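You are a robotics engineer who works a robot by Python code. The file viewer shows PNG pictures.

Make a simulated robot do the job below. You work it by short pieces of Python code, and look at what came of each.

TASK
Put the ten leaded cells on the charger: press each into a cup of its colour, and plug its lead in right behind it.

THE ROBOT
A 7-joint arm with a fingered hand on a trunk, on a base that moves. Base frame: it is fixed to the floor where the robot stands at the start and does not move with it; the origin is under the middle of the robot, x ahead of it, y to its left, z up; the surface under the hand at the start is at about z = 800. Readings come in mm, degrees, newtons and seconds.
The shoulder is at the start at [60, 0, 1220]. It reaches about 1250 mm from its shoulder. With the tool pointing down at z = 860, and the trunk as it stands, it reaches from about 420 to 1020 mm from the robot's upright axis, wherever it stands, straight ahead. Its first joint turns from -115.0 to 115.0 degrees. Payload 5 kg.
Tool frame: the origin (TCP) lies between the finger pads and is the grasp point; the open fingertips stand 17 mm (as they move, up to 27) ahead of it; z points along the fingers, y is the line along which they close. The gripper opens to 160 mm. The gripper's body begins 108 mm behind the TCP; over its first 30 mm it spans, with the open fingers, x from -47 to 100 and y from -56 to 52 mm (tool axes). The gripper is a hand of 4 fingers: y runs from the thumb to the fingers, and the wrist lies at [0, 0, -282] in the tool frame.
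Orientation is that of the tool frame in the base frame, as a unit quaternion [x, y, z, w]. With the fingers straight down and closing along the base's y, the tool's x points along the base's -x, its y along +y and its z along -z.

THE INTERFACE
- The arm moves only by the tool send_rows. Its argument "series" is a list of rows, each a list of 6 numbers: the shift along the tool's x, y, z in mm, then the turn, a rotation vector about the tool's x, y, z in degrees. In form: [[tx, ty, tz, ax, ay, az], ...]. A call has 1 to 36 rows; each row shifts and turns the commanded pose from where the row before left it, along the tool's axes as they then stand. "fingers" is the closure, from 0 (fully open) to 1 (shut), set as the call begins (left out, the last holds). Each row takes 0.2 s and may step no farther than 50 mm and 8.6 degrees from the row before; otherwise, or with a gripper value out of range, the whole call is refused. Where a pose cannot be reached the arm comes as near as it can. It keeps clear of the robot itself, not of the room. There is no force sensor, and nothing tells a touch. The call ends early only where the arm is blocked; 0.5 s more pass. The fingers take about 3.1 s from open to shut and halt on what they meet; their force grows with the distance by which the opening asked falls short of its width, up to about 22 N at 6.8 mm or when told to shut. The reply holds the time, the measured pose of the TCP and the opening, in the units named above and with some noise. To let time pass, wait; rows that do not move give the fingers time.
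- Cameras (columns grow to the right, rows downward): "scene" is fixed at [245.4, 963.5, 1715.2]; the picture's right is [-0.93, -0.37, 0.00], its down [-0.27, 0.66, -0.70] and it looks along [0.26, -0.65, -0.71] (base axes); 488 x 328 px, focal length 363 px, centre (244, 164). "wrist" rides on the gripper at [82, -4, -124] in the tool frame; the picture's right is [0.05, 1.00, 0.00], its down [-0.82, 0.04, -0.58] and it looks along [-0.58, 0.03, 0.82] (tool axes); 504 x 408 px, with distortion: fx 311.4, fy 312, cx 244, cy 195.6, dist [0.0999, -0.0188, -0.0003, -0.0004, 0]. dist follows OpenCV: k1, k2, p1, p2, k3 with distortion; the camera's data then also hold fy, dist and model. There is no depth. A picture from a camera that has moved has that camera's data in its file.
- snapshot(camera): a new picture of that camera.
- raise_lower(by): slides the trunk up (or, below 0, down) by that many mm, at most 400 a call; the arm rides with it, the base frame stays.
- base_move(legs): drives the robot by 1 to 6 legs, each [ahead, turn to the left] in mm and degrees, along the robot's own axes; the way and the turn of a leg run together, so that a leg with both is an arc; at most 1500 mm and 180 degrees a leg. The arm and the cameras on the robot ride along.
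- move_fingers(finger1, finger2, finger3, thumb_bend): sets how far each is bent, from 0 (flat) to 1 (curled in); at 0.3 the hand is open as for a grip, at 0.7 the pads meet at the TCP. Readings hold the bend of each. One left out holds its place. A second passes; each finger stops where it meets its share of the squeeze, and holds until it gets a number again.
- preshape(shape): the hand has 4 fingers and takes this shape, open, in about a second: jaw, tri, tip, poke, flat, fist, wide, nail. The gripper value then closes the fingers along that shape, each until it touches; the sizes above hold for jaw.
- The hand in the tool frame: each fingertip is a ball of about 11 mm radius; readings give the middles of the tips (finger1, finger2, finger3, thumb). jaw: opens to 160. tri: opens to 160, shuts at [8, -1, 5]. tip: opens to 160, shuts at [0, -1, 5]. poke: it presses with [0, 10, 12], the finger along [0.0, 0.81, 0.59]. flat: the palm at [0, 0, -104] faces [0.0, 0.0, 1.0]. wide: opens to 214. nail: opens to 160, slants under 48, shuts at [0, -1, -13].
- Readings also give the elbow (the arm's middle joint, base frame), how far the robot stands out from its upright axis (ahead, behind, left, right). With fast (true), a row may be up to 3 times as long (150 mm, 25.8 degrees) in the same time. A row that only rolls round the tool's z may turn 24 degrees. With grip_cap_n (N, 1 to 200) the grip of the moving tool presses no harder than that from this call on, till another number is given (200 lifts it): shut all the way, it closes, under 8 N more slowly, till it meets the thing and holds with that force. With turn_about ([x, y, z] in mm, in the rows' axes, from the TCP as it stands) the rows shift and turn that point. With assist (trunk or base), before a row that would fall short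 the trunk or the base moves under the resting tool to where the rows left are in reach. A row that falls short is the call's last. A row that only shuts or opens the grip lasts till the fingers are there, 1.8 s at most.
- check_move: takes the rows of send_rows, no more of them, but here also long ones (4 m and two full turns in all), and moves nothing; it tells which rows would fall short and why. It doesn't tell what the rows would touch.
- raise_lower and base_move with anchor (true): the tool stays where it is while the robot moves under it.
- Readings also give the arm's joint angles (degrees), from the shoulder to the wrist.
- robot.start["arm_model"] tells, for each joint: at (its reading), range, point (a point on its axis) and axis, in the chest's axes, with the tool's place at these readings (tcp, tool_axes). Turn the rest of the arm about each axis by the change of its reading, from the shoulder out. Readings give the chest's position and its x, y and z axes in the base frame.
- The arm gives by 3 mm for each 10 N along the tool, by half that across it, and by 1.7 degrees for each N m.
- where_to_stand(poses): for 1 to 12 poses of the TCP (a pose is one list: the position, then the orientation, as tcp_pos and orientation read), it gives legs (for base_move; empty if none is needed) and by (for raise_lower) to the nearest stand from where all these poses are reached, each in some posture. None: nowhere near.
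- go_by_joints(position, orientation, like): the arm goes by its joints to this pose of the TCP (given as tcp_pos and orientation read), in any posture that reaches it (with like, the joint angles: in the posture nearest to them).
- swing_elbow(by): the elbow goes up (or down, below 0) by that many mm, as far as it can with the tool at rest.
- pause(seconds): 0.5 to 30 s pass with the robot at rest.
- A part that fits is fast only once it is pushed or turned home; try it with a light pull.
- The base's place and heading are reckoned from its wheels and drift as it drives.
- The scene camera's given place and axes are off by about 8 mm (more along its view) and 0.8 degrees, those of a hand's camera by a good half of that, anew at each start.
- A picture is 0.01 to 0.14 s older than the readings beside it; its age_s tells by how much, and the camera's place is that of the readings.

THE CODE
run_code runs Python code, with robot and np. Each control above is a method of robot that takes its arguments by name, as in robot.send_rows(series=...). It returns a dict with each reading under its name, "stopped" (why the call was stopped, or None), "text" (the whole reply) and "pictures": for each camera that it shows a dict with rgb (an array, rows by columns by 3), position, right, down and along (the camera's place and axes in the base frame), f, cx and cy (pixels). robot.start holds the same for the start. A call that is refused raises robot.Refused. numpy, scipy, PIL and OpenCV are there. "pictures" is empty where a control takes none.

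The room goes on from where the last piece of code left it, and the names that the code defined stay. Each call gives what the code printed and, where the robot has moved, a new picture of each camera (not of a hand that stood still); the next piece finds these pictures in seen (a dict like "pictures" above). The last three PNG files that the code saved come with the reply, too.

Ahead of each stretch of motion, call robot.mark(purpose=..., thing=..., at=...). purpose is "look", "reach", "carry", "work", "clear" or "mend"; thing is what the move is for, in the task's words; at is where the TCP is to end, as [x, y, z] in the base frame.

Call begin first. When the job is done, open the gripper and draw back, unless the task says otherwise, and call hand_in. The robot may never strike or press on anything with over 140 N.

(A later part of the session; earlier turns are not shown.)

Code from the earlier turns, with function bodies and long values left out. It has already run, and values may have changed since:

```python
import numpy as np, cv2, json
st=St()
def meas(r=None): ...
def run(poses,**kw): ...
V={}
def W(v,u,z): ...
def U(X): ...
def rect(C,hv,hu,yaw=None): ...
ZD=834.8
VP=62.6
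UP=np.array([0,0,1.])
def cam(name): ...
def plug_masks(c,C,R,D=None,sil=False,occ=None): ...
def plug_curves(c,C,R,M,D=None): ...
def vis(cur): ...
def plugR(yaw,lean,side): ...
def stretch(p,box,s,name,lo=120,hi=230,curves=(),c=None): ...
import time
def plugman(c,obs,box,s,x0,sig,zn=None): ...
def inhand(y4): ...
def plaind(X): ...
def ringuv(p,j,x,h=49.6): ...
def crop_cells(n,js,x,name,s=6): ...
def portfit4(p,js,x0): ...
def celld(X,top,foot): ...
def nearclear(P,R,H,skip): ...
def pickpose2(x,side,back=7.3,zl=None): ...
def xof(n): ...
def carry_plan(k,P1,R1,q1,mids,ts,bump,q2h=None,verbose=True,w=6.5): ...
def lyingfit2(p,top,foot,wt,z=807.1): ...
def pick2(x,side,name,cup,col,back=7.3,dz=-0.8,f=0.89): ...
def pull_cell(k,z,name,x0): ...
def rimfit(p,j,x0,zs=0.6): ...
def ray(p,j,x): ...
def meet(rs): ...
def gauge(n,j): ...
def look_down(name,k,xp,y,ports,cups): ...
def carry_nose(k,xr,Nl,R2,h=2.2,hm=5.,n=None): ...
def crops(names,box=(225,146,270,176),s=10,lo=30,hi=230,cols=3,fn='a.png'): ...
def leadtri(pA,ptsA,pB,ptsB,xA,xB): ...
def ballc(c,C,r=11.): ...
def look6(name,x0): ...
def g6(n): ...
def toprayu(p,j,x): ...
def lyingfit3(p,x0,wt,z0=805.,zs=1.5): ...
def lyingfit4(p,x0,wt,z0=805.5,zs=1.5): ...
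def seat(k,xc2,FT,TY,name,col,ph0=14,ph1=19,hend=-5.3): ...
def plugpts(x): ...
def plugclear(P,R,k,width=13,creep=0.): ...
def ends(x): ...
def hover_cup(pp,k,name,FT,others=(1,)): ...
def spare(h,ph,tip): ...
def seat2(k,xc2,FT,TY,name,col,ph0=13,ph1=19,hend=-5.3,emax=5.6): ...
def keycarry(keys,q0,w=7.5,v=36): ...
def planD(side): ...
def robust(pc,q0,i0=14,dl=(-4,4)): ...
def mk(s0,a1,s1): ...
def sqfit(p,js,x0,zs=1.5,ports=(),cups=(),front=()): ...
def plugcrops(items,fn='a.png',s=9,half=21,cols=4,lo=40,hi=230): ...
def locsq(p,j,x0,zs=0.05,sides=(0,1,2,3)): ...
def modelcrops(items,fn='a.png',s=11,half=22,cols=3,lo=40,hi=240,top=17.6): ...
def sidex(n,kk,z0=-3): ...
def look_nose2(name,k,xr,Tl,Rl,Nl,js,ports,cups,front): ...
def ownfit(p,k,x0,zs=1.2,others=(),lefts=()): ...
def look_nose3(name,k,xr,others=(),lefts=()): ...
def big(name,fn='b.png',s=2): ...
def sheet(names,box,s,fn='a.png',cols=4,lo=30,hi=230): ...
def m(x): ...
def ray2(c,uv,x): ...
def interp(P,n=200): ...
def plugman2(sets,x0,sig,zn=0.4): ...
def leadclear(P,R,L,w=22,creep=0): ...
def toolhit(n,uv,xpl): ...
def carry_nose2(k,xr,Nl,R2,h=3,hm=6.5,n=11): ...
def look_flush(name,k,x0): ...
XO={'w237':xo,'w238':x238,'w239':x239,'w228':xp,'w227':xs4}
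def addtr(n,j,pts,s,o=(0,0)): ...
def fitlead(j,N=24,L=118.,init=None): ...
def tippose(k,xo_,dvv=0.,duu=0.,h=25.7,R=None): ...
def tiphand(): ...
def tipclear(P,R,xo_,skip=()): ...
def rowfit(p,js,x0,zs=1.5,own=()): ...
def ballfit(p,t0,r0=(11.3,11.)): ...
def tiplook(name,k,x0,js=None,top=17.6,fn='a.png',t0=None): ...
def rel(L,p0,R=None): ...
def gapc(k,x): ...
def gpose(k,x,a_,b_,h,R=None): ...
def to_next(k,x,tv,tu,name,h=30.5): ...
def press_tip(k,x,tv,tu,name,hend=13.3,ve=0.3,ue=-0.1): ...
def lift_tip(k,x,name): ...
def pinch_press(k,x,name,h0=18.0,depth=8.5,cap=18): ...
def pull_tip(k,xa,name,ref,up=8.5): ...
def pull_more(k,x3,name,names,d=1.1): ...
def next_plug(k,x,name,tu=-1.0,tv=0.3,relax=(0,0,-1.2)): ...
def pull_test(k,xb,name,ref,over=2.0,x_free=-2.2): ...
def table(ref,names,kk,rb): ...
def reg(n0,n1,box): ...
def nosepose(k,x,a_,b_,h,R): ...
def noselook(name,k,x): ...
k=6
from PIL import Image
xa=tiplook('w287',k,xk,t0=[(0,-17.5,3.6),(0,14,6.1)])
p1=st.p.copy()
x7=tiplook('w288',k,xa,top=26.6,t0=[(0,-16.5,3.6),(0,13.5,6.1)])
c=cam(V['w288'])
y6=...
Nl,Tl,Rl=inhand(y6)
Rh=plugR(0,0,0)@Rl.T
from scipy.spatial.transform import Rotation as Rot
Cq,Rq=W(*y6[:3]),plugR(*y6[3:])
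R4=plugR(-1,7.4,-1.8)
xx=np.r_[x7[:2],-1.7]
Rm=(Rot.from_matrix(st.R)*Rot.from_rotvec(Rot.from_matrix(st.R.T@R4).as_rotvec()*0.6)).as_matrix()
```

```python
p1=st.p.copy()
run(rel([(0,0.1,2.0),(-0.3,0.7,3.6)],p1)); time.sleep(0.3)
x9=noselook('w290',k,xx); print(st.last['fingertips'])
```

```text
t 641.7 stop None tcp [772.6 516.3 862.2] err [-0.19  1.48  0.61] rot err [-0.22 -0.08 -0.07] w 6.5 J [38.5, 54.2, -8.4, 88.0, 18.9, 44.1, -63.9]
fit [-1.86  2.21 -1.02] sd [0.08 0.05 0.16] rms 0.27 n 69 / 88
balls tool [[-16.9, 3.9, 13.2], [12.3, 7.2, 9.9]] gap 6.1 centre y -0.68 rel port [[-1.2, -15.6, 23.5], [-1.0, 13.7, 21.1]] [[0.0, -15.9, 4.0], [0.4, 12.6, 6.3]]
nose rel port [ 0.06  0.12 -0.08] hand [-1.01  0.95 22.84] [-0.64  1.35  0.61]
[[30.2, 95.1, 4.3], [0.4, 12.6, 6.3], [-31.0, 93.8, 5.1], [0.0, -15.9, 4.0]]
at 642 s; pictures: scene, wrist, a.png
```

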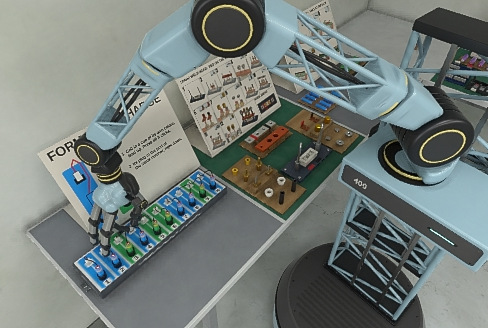

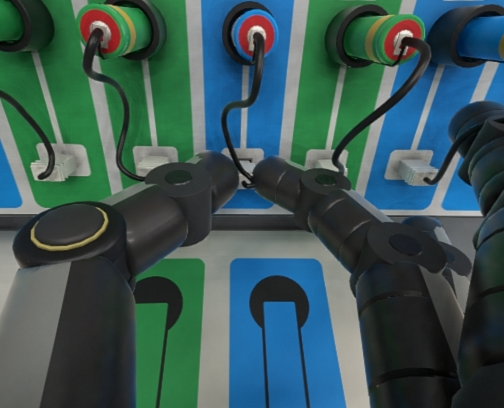

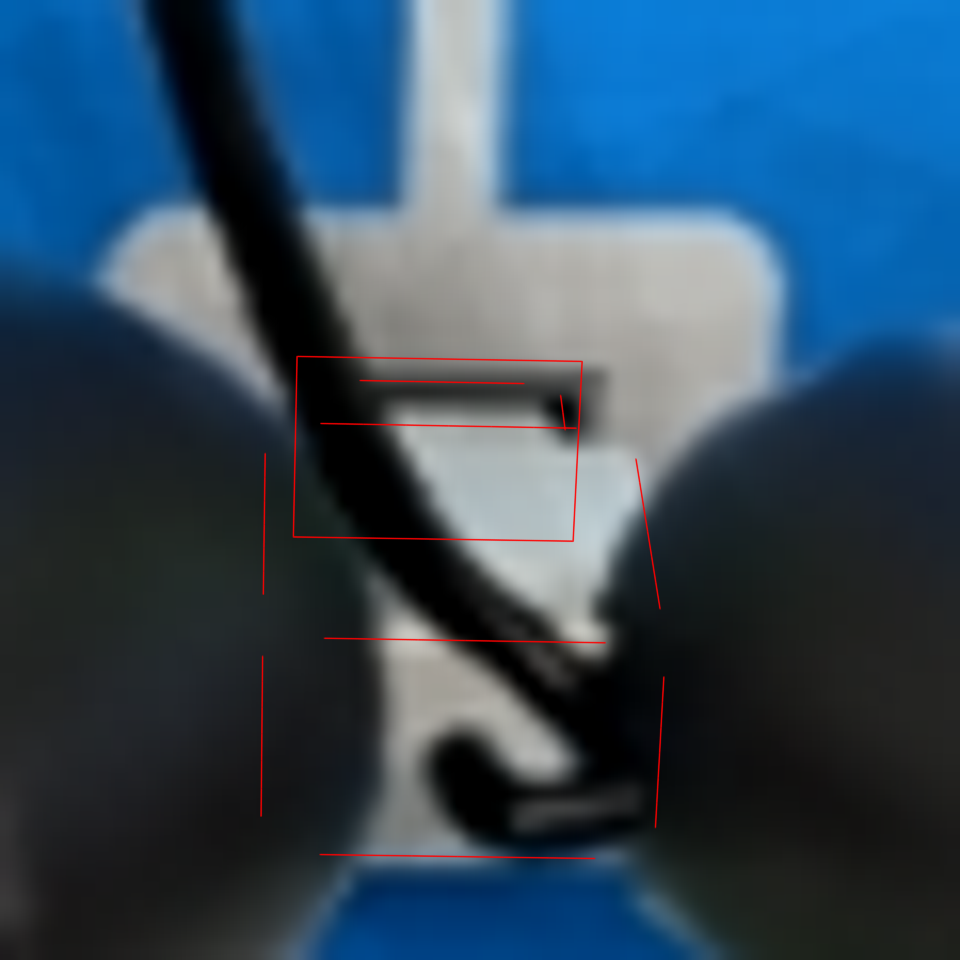

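```python
c=cam(V['w290'])
y6=plugman(c,{'noseR':(548,408),'shR':(630,445),'tf':(None,645),'tb':(None,866),'lead':(464,768)},(215,135),16,np.r_[U(st.p+st.R@Tl)+[0,0,0.6],0,0,-1],[2,2,.7,3,8,6])
print(y6[:3]-x9-[VP,46*k,ZD])
Nl,Tl,Rl=inhand(y6); print(Nl,Tl)
Cq,Rq=W(*y6[:3]),plugR(*y6[3:])
stretch(V['w290'],(215,135,275,195),16,'a.png',20,200,curves=vis(plug_curves(c,Cq,Rq,plug_masks(c,Cq,Rq)))+[rect(W(*(x9+[VP,46*k,ZD])),3.3,4.85)],c=c)
print('nose rel port',U(st.p+st.R@Nl)-x9-[VP,46*k,ZD])
sheet(['w288','w289','w290'],(225,145,265,185),12,fn='b.png',cols=3,lo=0,hi=200)
```

```text
[ 60.91 278.07 858.07   0.1   -1.19   0.05] [ 0.5 -0.2 -0.6  0.4  0.7  0.4  0.1 -1.2  0.   0.   0.1  0.  -0.1  0.2]
[ 0.17 -0.14 24.29]
[-4.54 -2.17 26.8 ] [-1.   -1.42  3.38]
nose rel port [ 0.66 -0.16  0.59]
at 642 s; pictures: a.png, b.png
```

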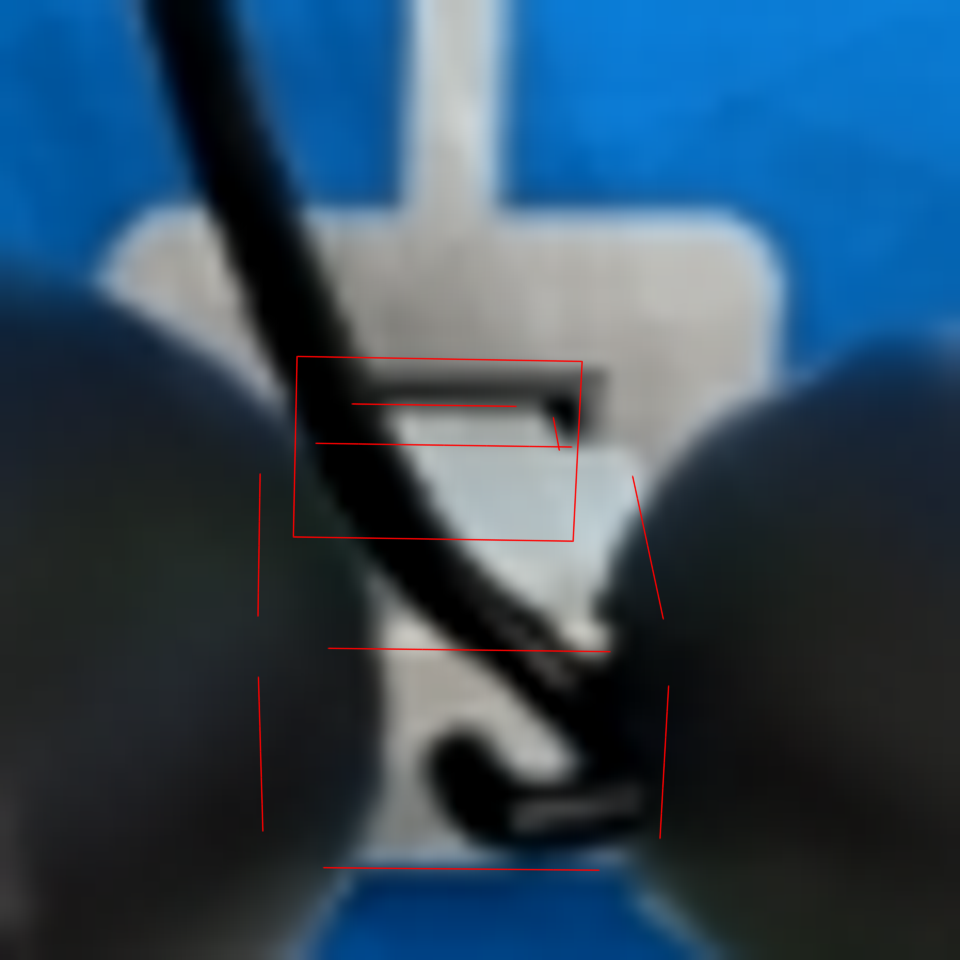

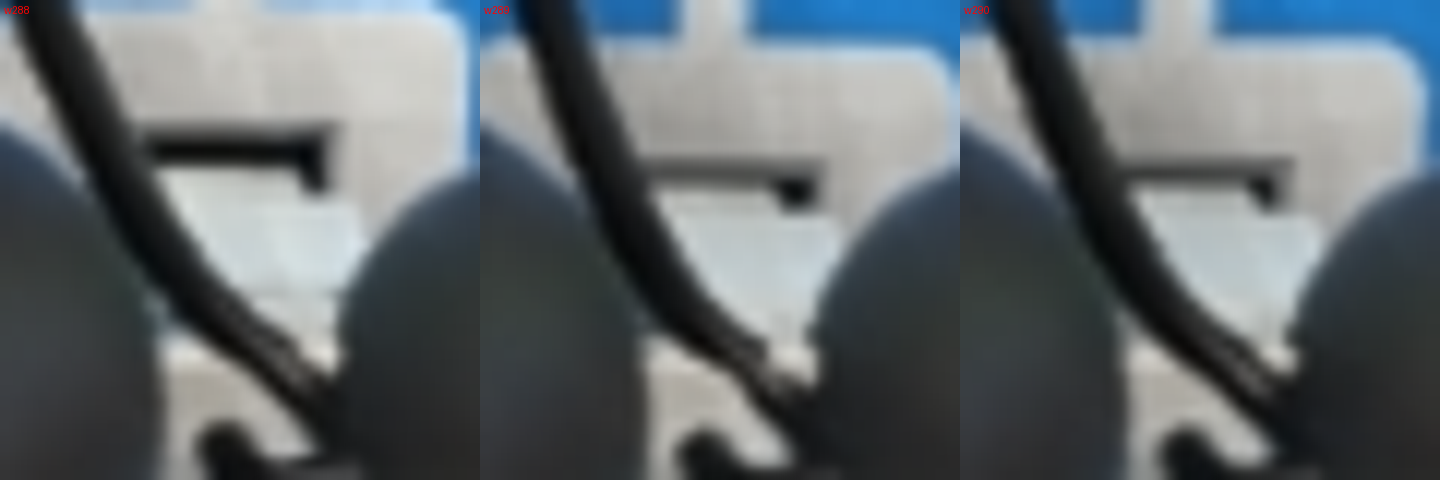

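```python
p1=st.p.copy()
run(rel([(-0.35,0.45,-0.2),(-0.35,0.45,-2.0),(-0.35,0.45,-4.3)],p1)); time.sleep(0.3)
x10=noselook('w291',k,x9); print(st.last['fingertips'])
```

```text
t 642.5 stop None tcp [771.4 517.7 861.4] err [-1.2   2.34  4.11] rot err [-0.22 -0.08 -0.07] w 6.6 J [38.4, 54.3, -8.3, 87.9, 18.9, 44.0, -63.8]
fit [-1.81  1.48 -4.23] sd [0.08 0.06 0.17] rms 0.33 n 67 / 88
balls tool [[-16.6, 3.7, 12.9], [12.8, 5.9, 10.8]] gap 5.7 centre y -0.84 rel port [[-1.6, -14.1, 22.6], [-1.2, 15.3, 21.2]] [[0.0, -15.9, 4.0], [0.4, 12.6, 6.3]]
nose rel port [ 0.26  1.02 -0.49] hand [-1.41  2.13 21.76] [-1.86  1.85  4.11]
[[30.2, 95.1, 4.3], [0.4, 12.6, 6.3], [-31.0, 93.8, 5.1], [0.0, -15.9, 4.0]]
at 643 s; pictures: scene, wrist, a.png
```

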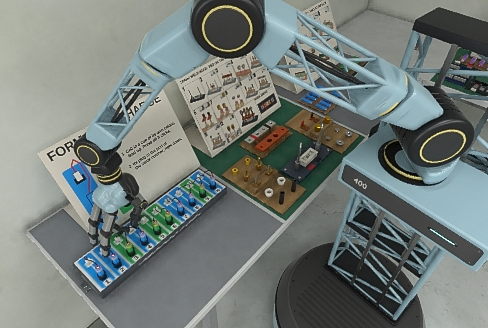

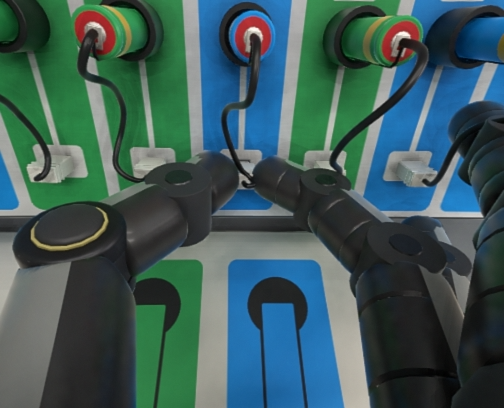

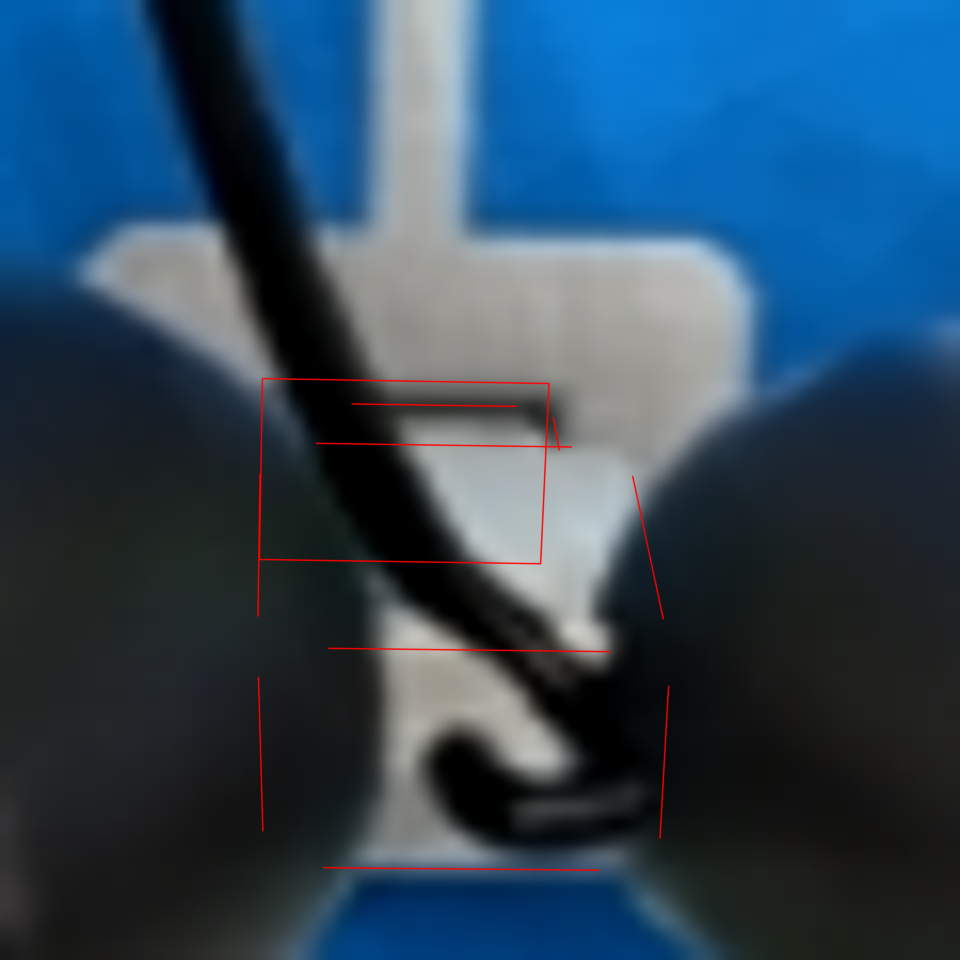

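```python
names=[n for n in V if n.startswith('w2') and int(n[1:4])>=268]
for n in names:
    if n in XO:
        p,R=V[n]['cmd']; kk=int(round(U(p)[1]/46)); print(n,kk,XO[n].round(2),(U(p+R@np.array([0,-0.4,5.0]))-XO[n]-[VP,46*kk,ZD]).round(2),V[n]['width'])
sheet(names[-24:],(222,142,272,192),6,fn='a.png',cols=6,lo=0,hi=200)
```

```text
w268 4 [-2.01  1.81 -2.21] [-0.22  0.42 16.89] 6.1
w269 4 [-1.66  2.11 -1.77] [-0.57  0.12 17.65] 6.1
w270 4 [-2.01  1.99 -1.28] [-0.23  0.24 18.67] 6.1
w271 4 [-2.23  2.04 -1.83] [-0.    0.19 26.21] 6.1
w272 4 [-1.61  2.2  -2.69] [-1.32  0.03 21.88] 6.1
w273 4 [-2.06  1.78 -8.97] [-1.07  0.45 15.36] 6.4
w274 4 [-1.23  1.71 -0.3 ] [-1.9   0.52 16.69] 5.9
w275 5 [-1.13  2.62 -1.36] [-0.37 -1.62 17.36] 17.7
w276a 5 [-0.81  2.88 -1.76] [-0.22  0.13 17.86] 7.0
w276b 5 [-1.46  3.15 -7.93] [ 0.56 -0.03 15.03] 7.3
w277 5 [-1.22  2.81 -0.57] [ 0.32  0.3  16.64] 7.4
w278b 5 [-1.46  3.24 -8.09] [ 0.26 -2.33 14.96] 7.8
w279 5 [-0.96  1.87 -1.19] [-0.24 -0.95 17.6 ] 6.9
w280 5 [-1.39  1.42 -1.34] [ 0.19 -0.5  18.94] 6.9
w281 5 [-1.84  2.53 -1.48] [ 0.64 -2.31 26.08] 6.9
w282 5 [-0.92  2.59 -2.28] [-1.21 -2.17 24.34] 6.9
w283a 5 [-1.51  2.29 -3.4 ] [ 0.08 -1.48 21.26] 7.0
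w283b 5 [-1.61  2.63 -8.87] [-0.18 -2.   14.63] 8.1
w284 5 [-1.74  1.99 -0.11] [-0.05 -1.36 16.25] 7.2
w285 6 [-1.66  1.32 -1.87] [ 0.36 -0.02 18.47] 17.8
w286 6 [-1.66  1.32 -1.88] [ 0.36 -0.02 18.48] 17.8
w287 6 [-1.87  1.02 -1.22] [ 0.72  0.09 17.14] 6.1
w288 6 [-1.7   1.42 -1.44] [ 0.25 -0.71 25.86] 5.9
w289 6 [-1.61  2.14 -3.93] [-0.96  0.33 22.15] 6.5
w290 6 [-1.86  2.21 -1.02] [-1.01  0.95 22.84] 6.5
w291 6 [-1.81  1.48 -4.23] [-1.41  2.13 21.76] 6.6
at 643 s; pictures: a.png
```

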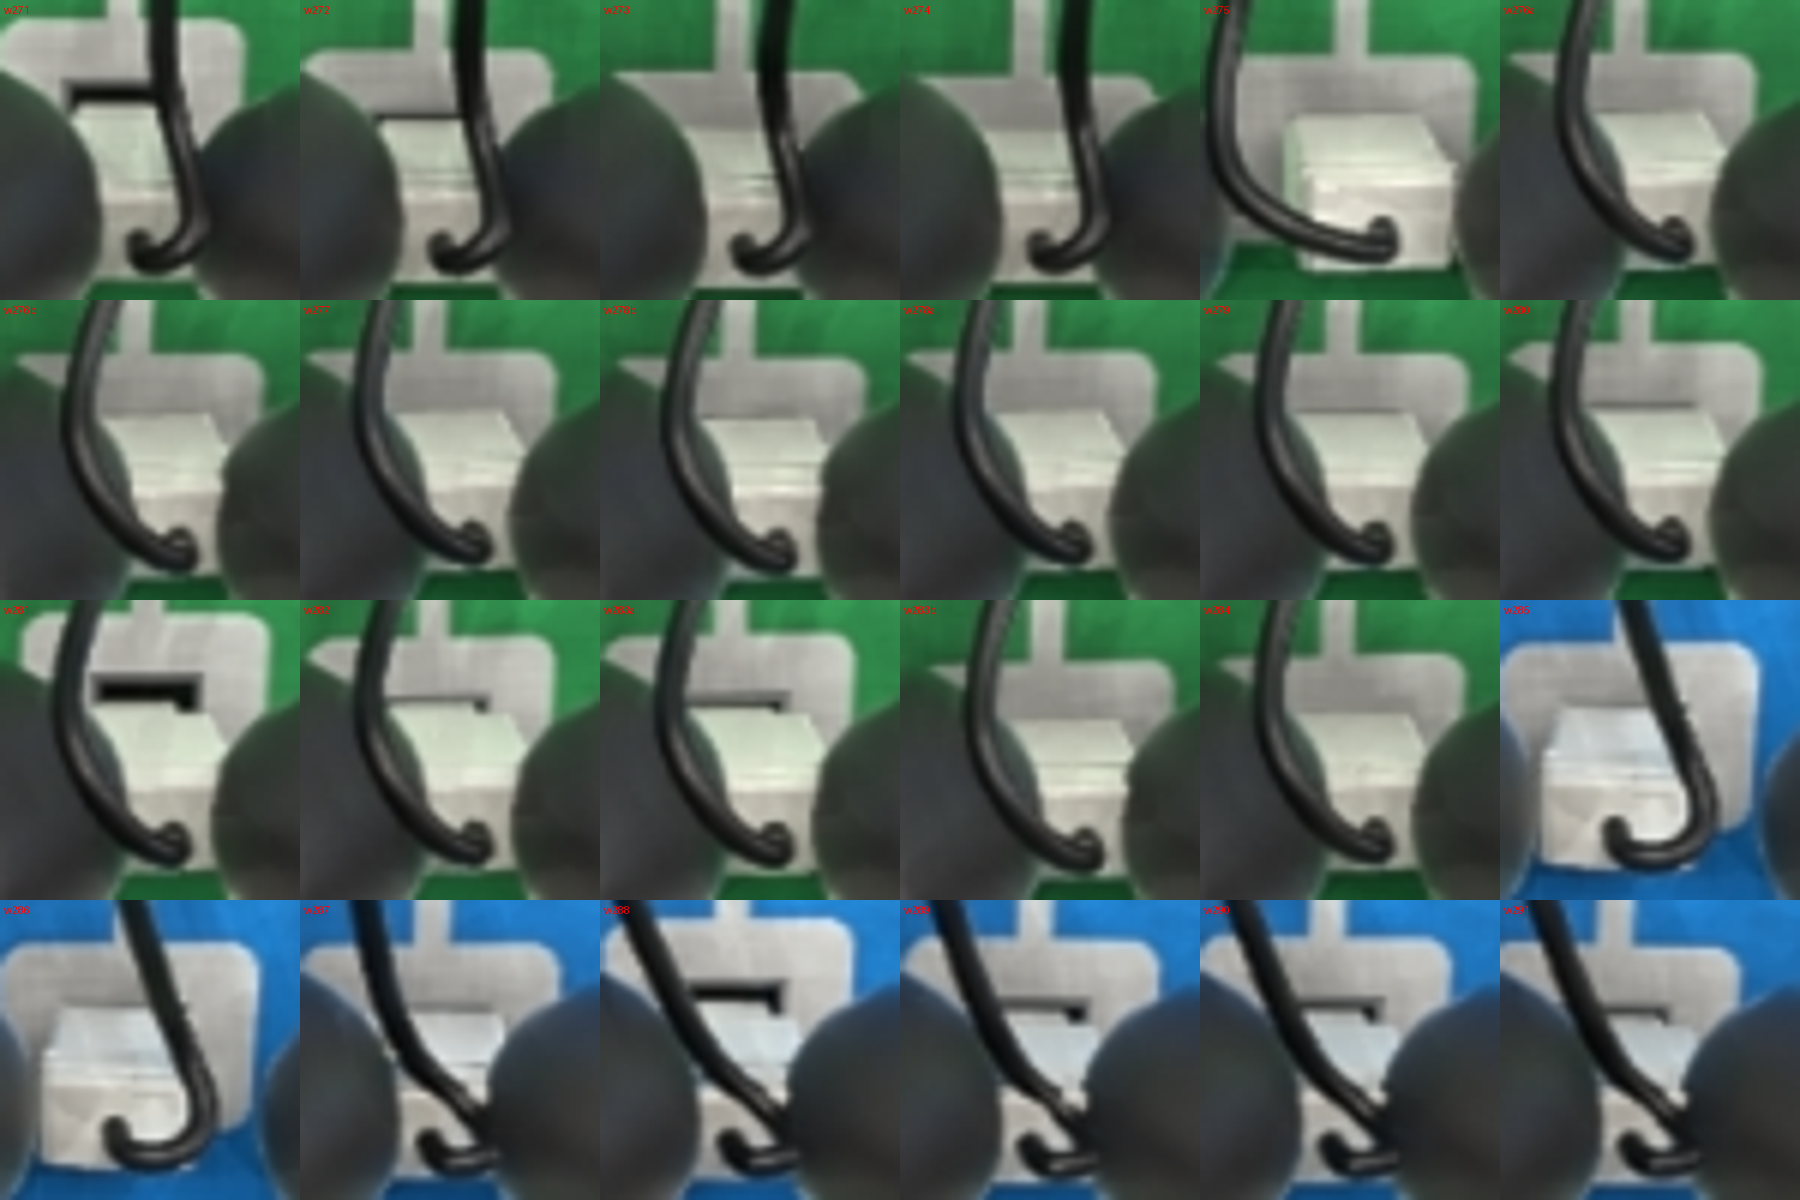

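```python
p1=st.p.copy()
run(rel([(0.1,-0.7,0.3),(0.2,-0.8,-1.6)],p1)); time.sleep(0.4)
x10=noselook('w292',k,x10); print(st.last['fingertips'])
```

```text
t 643.4 stop None tcp [772.5 517.6 858.5] err [-0.04  3.06  2.81] rot err [-0.09  0.01 -0.06] w 6.6 J [38.5, 54.5, -8.2, 88.0, 18.9, 43.8, -63.9]
fit [-1.11  1.01 -4.09] sd [0.08 0.06 0.16] rms 0.31 n 65 / 88
balls tool [[-16.1, 3.8, 12.6], [12.9, 5.9, 10.8]] gap 5.5 centre y -0.72 rel port [[-2.1, -13.9, 20.7], [-1.7, 15.1, 19.5]] [[0.0, -15.9, 4.0], [0.4, 12.6, 6.3]]
nose rel port [-0.24  0.68 -2.24] hand [-1.91  1.8  20.01] [-0.99  2.9   2.81]
[[30.2, 95.1, 4.3], [0.4, 12.6, 6.3], [-31.0, 93.8, 5.1], [0.0, -15.9, 4.0]]
at 643 s; pictures: scene, wrist, a.png
```

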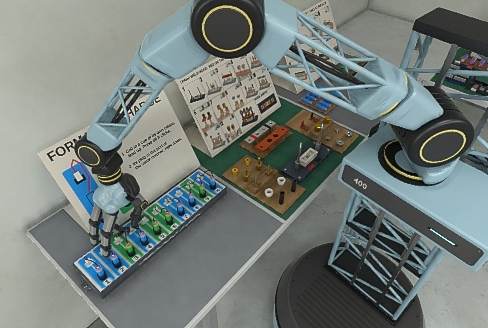

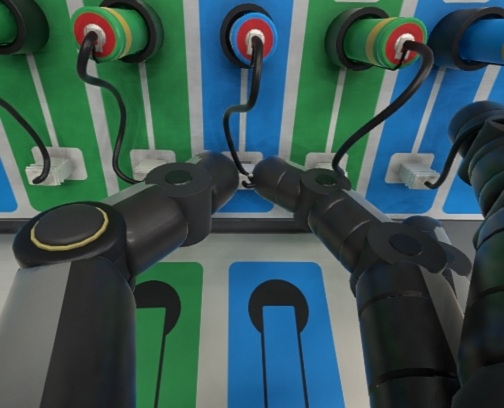

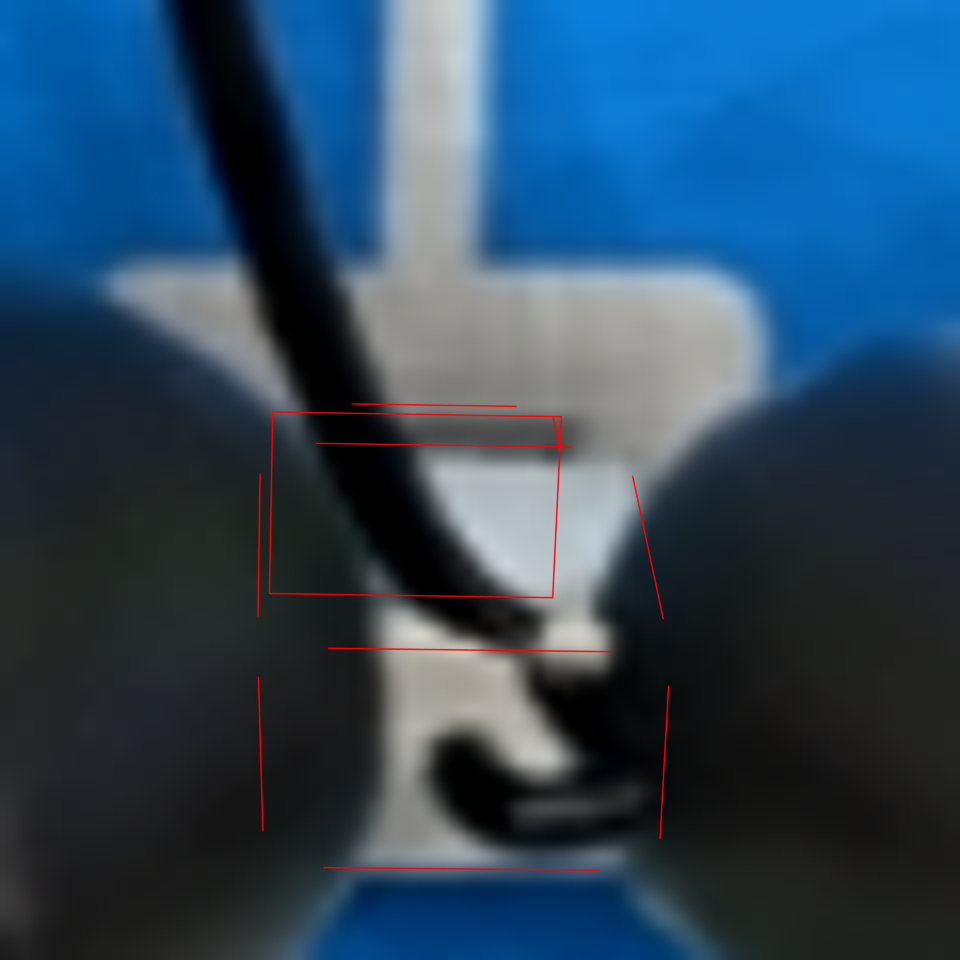

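```python
p1=st.p.copy(); V['w293a']=V['w292']
robot.mark(purpose='work',thing='press the plug in port 4 home',at=[float(v) for v in p1-UP*9.6])
run(rel([(0.6,-0.2,-2.5),(0.8,-0.3,-6),(0.8,-0.3,-9.6)],p1)); time.sleep(0.3)
xb=tiplook('w293b',k,x10+[0,0,-4],t0=[(0,-16.3,3.3),(0,13,6.0)]); print('pressed',gapc(k,xb),U(meas()[0])-U(st.p),'force %.0f'%((-1.7-xb[2])/.3),st.last['width'])
sheet(['w293a','w293b'],(217,145,277,200),9,fn='b.png',cols=2,lo=20,hi=200)
```

```text
t 644.2 stop None tcp [774.  516.9 854.5] err [0.8  2.9  8.41] rot err [-0.33 -0.06 -0.19] w 6.8 J [38.7, 55.0, -8.1, 87.7, 18.9, 43.5, -64.0]
fit [-1.81  1.21 -8.05] sd [0.08 0.06 0.15] rms 0.36 n 67 / 88
balls tool [[-16.4, 3.0, 12.8], [12.7, 5.7, 10.7]] gap 5.6 centre y -0.78 rel port [[-0.5, -14.8, 15.8], [-0.2, 14.4, 14.1]] [[0.0, -16.6, 2.5], [0.4, 12.6, 6.3]]
pressed [-0.41  1.3  14.37] [-0.14  3.    8.41] force 21 6.8
at 644 s; pictures: scene, wrist, a.png, b.png
```

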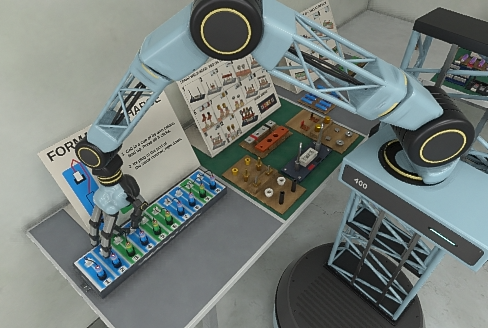

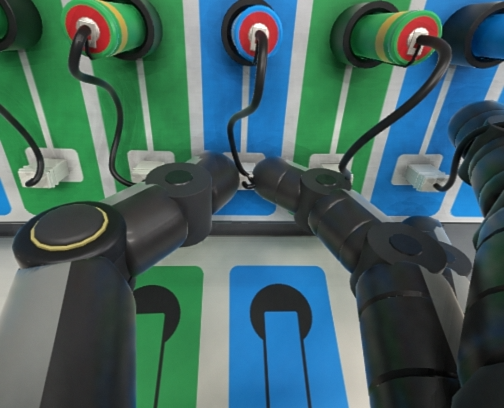

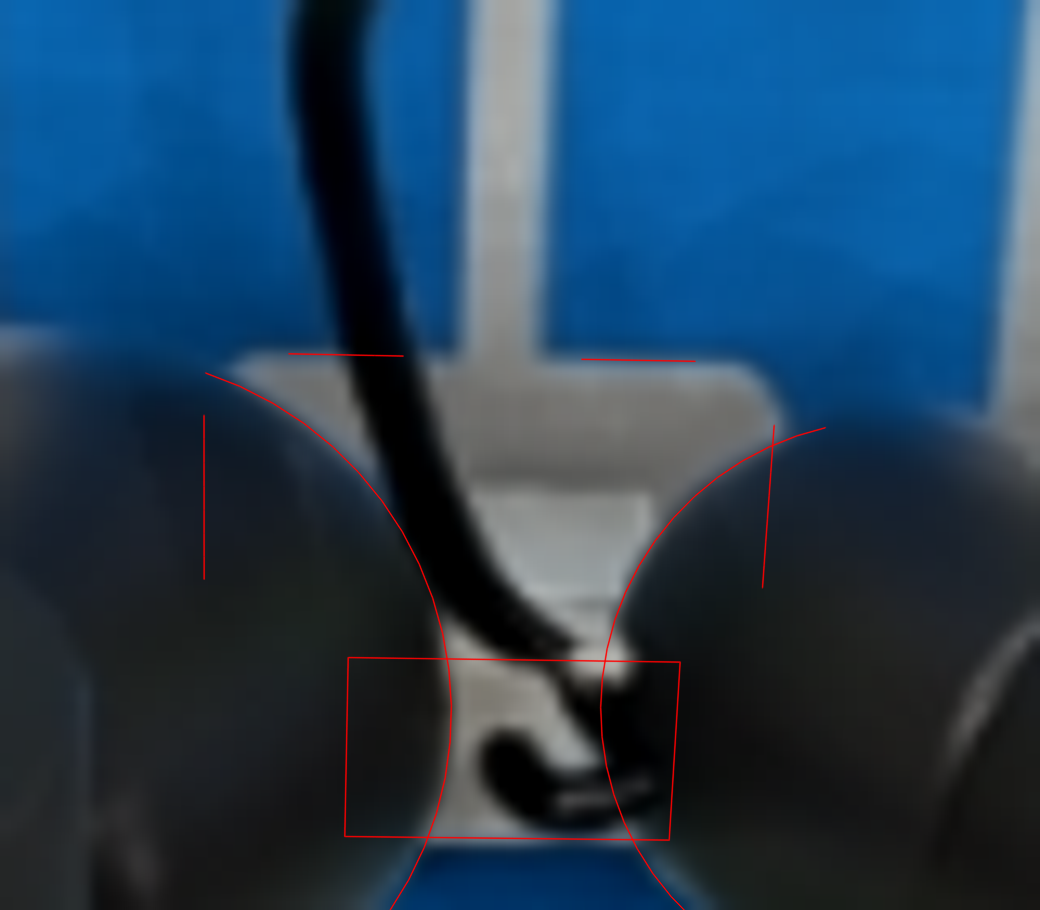

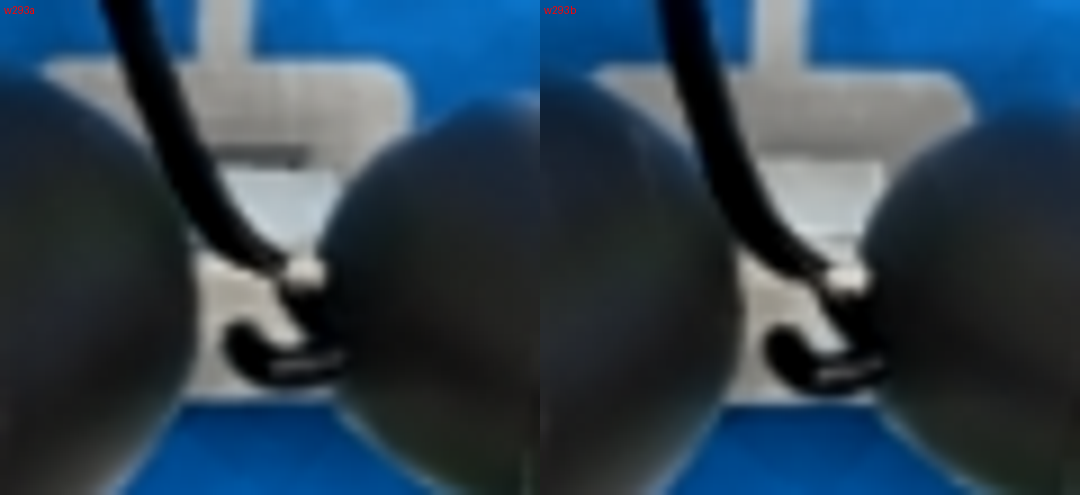

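```python
x3=pull_test(k,xb,'w294','w293',over=2.0,x_free=-1.7)
```

```text
t 645.1 stop None tcp [773.9 515.7 854.9] err [ 0.7   1.7  -0.91] rot err [-0.2   0.03 -0.07] w 6.6 J [38.7, 54.7, -8.1, 87.8, 18.9, 43.7, -63.9]
fit [-1.54  1.21  0.12] sd [0.08 0.06 0.15] rms 0.27 n 64 / 88
balls tool [[-16.7, 3.4, 12.9], [12.5, 5.9, 10.5]] gap 5.7 centre y -0.94 rel port [[-0.8, -15.0, 17.0], [-0.5, 14.2, 15.4]] [[0.1, -16.0, 3.5], [0.4, 12.6, 6.3]]
pressed h 14.37 at 21 N; no-load h 15.74; a free plug would give 17.74; now 15.92 [-0.68  1.3  15.92] reading err [ 0.13  1.83 -0.91]
at 645 s; pictures: scene, wrist, a.png, b.png
```

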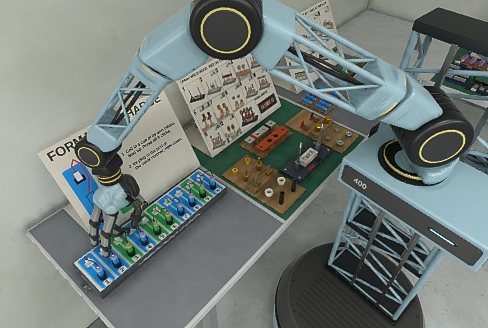

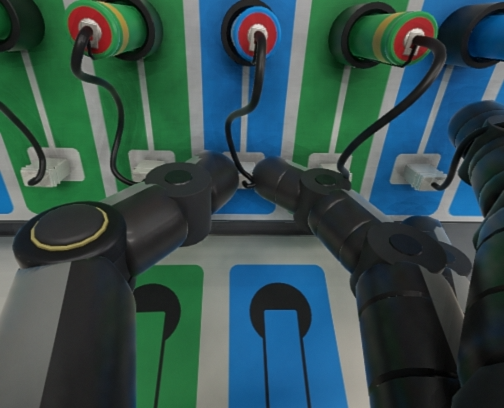

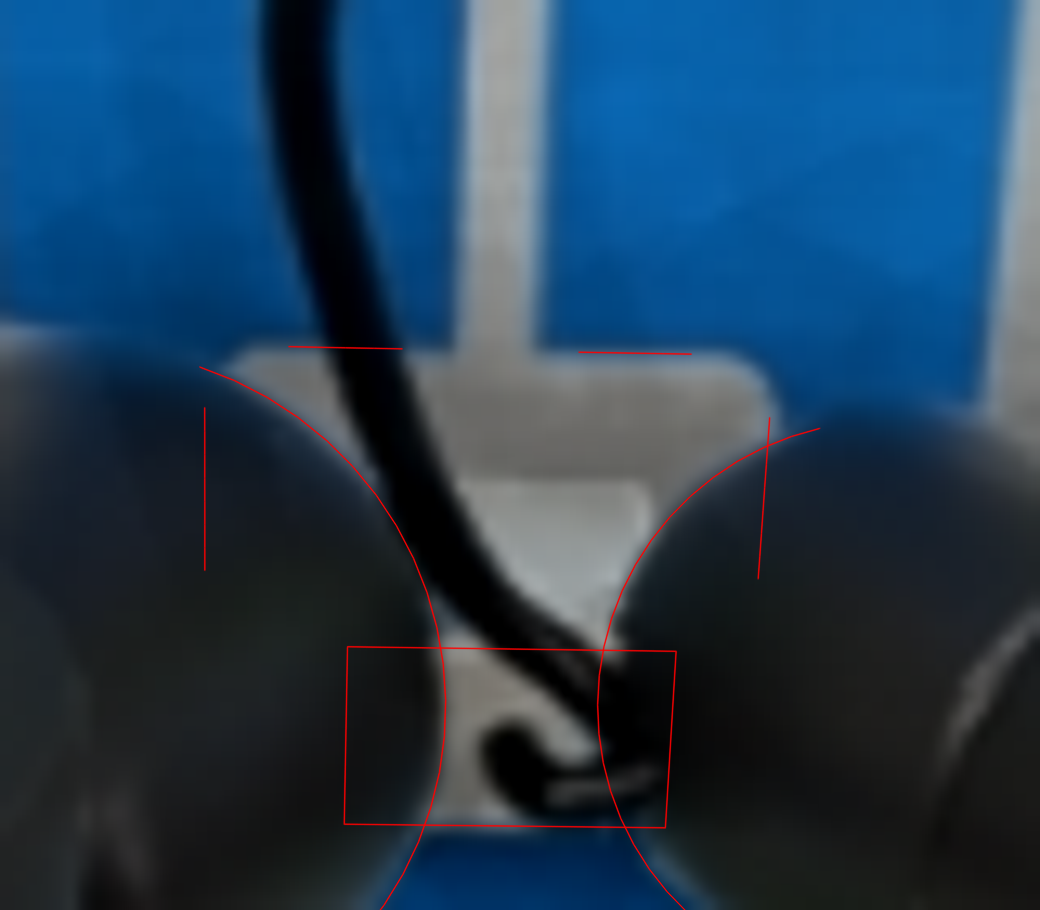

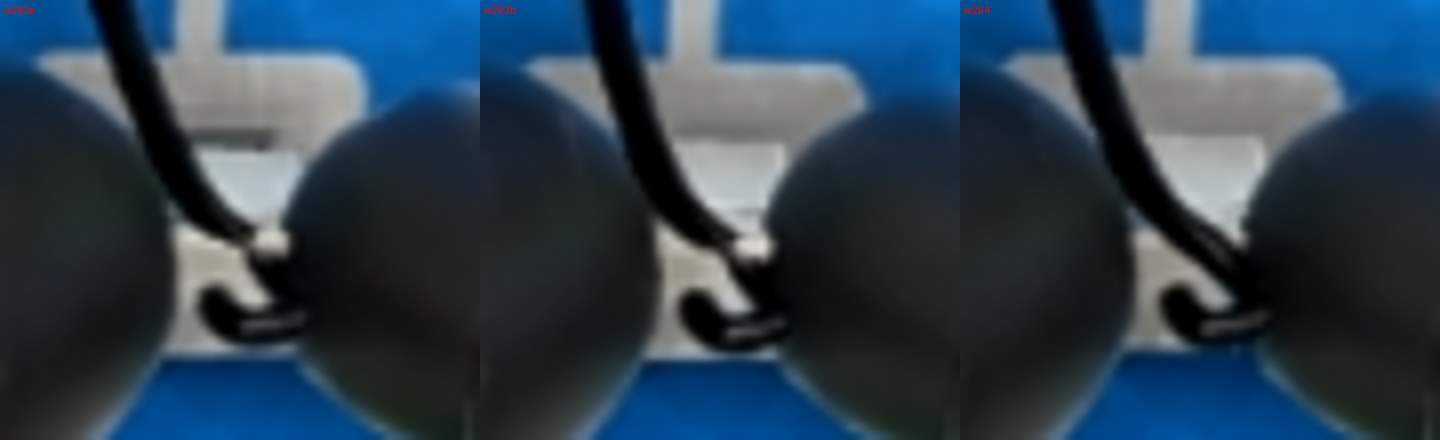

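```python
k=7
xk=next_plug(k,np.array([-1.6,1.3,-1.8]),'w295',tu=-0.6,relax=(0,0,-1.7))
Image.fromarray(np.clip(V['w295']['rgb'],0,255).astype(np.uint8)).resize((1008,816),Image.LANCZOS).save('b.png')
```

```text
t 646.1 stop None tcp [774.  515.7 854.9] err [0.8  1.7  0.79] rot err [-0.2   0.03 -0.07] w 18.3 J [38.7, 54.8, -8.0, 87.8, 18.8, 43.7, -63.9]
t 648.5 stop None tcp [787.5 556.6 857.6] err [-0.37  1.11  1.05] rot err [ 0.03 -0.06 -0.1 ] w 17.6 J [38.7, 56.9, -6.2, 82.3, 19.7, 46.8, -62.4]
fit [-2.17  2.84 -1.9 ] sd [0.07 0.06 0.16] rms 0.29 n 78 / 88
balls tool [[-21.5, 4.4, 12.1], [18.3, 7.1, 9.5]] gap 18.2 centre y -0.33 rel port [[0.4, -23.2, 17.8], [1.1, 16.7, 17.9]] [[0.7, -20.8, 4.2], [0.3, 19.1, 5.6]]
gap centre rel port [ 0.87 -2.14 18.7 ] [[29.9, 123.3, -15.0], [0.3, 19.1, 5.6], [-29.7, 124.4, -15.4], [0.7, -20.8, 4.2]]
at 649 s; pictures: scene, wrist, a.png, b.png
```

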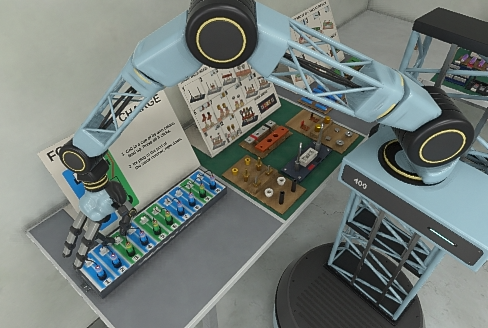

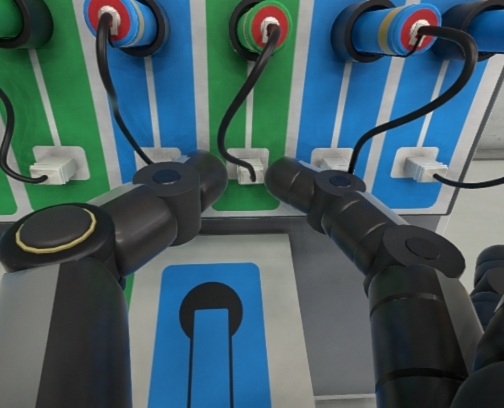

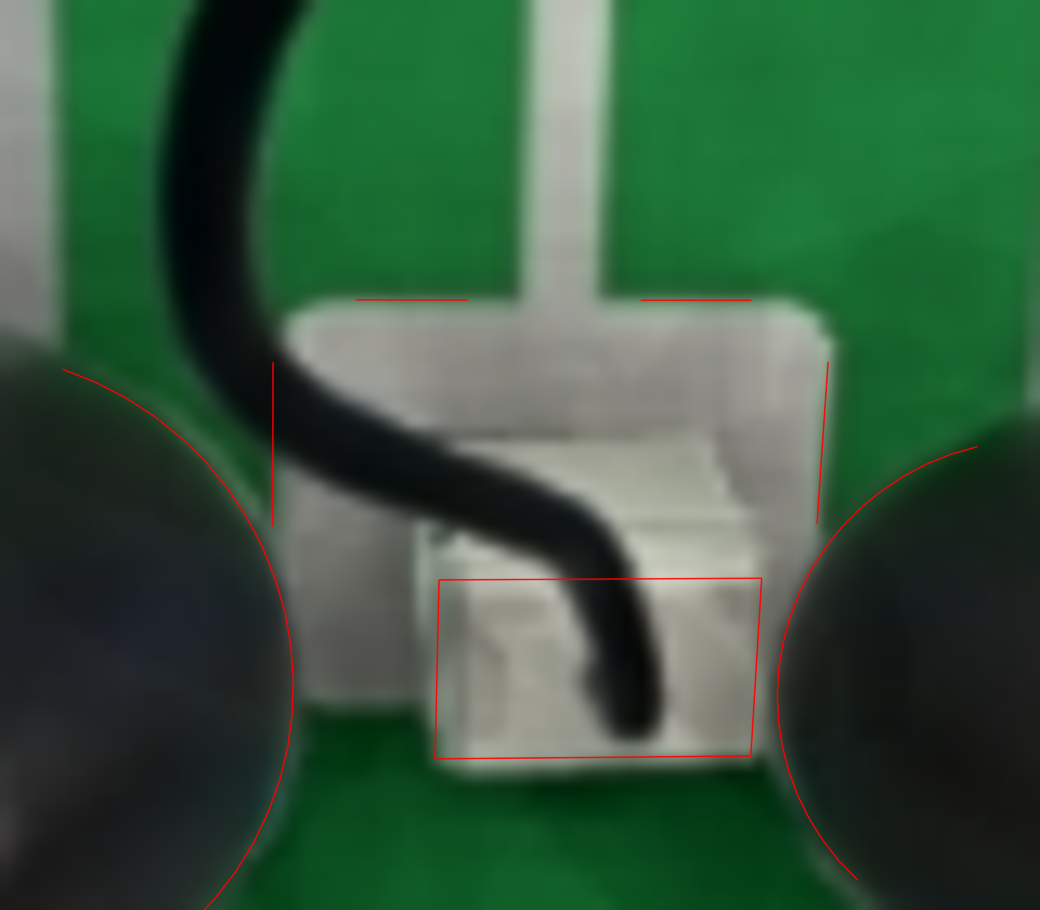

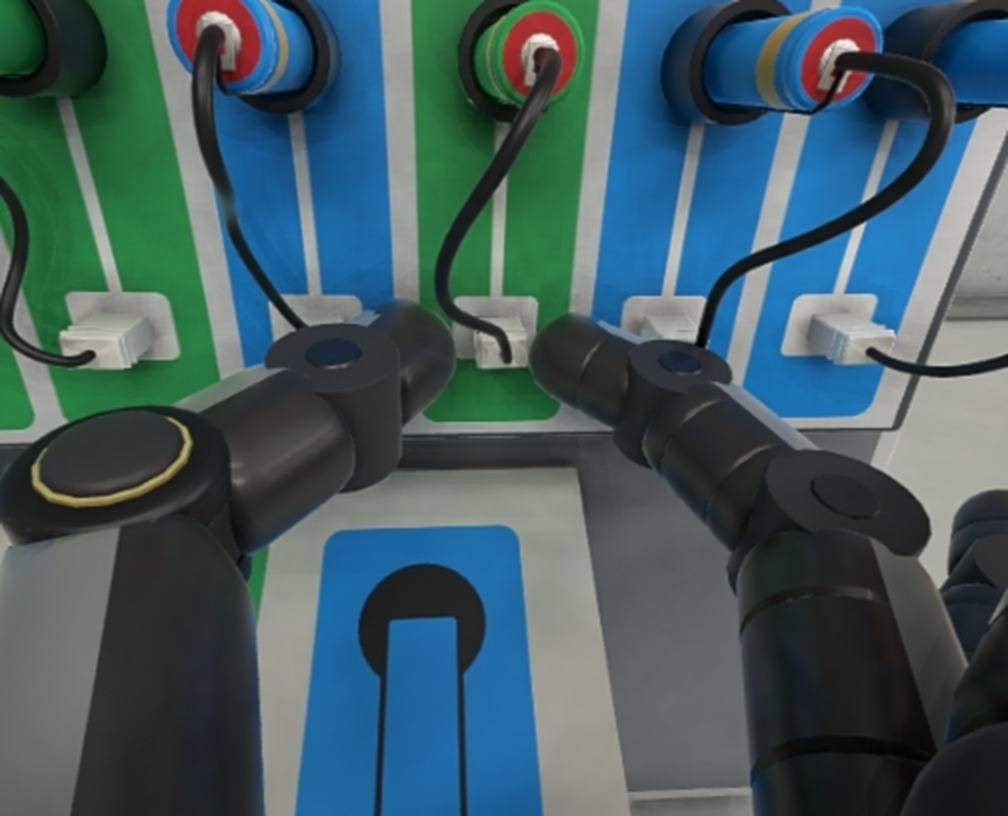

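```python
robot.mark(purpose='mend',thing='loose plug in port 3',at=[float(v) for v in gpose(k,xk,0.3,0.7,18)[0]])
run([gpose(k,xk,0.3,0.7,17.8)]*4,fingers=1.0,grip_cap_n=18); print(st.last['width'])
xa=tiplook('w296',k,xk,t0=[(0,-17.5,3.6),(0,14,6.1)]); g0=gapc(k,xa); print(g0)
assert 3<st.last['width']<11.5
p1=st.p.copy()
run(rel([(0,0,1.2),(0,0,2.3)],p1)); time.sleep(0.3)
x3=tiplook('w297',k,xa,t0=[(0,-17.5,3.6),(0,14,6.1)]); print(gapc(k,x3),gapc(k,x3)-g0)
sheet(['w295','w296','w297'],(217,145,277,200),8,fn='b.png',cols=3,lo=20,hi=200)
```

```text
t 649.8 stop None tcp [787.6 560.2 855.3] err [-0.61  1.83 -0.35] rot err [ 0.05  0.05 -0.09] w 8.6 J [38.5, 57.2, -6.2, 82.0, 19.7, 46.8, -62.1]
8.6
fit [-1.16  1.89 -0.63] sd [0.07 0.06 0.15] rms 0.27 n 71 / 88
balls tool [[-17.1, 3.0, 13.0], [12.4, 6.6, 9.9]] gap 6.6 centre y -0.74 rel port [[-0.9, -15.1, 17.3], [-0.6, 14.6, 15.8]] [[-0.6, -16.1, 2.7], [0.0, 12.8, 6.5]]
[-0.71  1.65 16.52]
t 651.2 stop None tcp [787.8 561.8 856.4] err [-0.41  3.43 -1.55] rot err [ 0.05  0.05 -0.09] w 8.6 J [38.5, 57.1, -6.2, 82.0, 19.7, 46.9, -62.1]
fit [-1.32  1.72  0.91] sd [0.07 0.06 0.15] rms 0.3 n 73 / 88
balls tool [[-17.2, 3.1, 13.1], [13.1, 6.2, 10.5]] gap 6.7 centre y -0.76 rel port [[-0.7, -15.1, 18.0], [-0.4, 15.4, 17.1]] [[-0.6, -16.1, 2.7], [0.0, 12.8, 6.5]]
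[-0.56  1.82 17.29] [0.15 0.17 0.77]
at 651 s; pictures: scene, wrist, a.png, b.png
```

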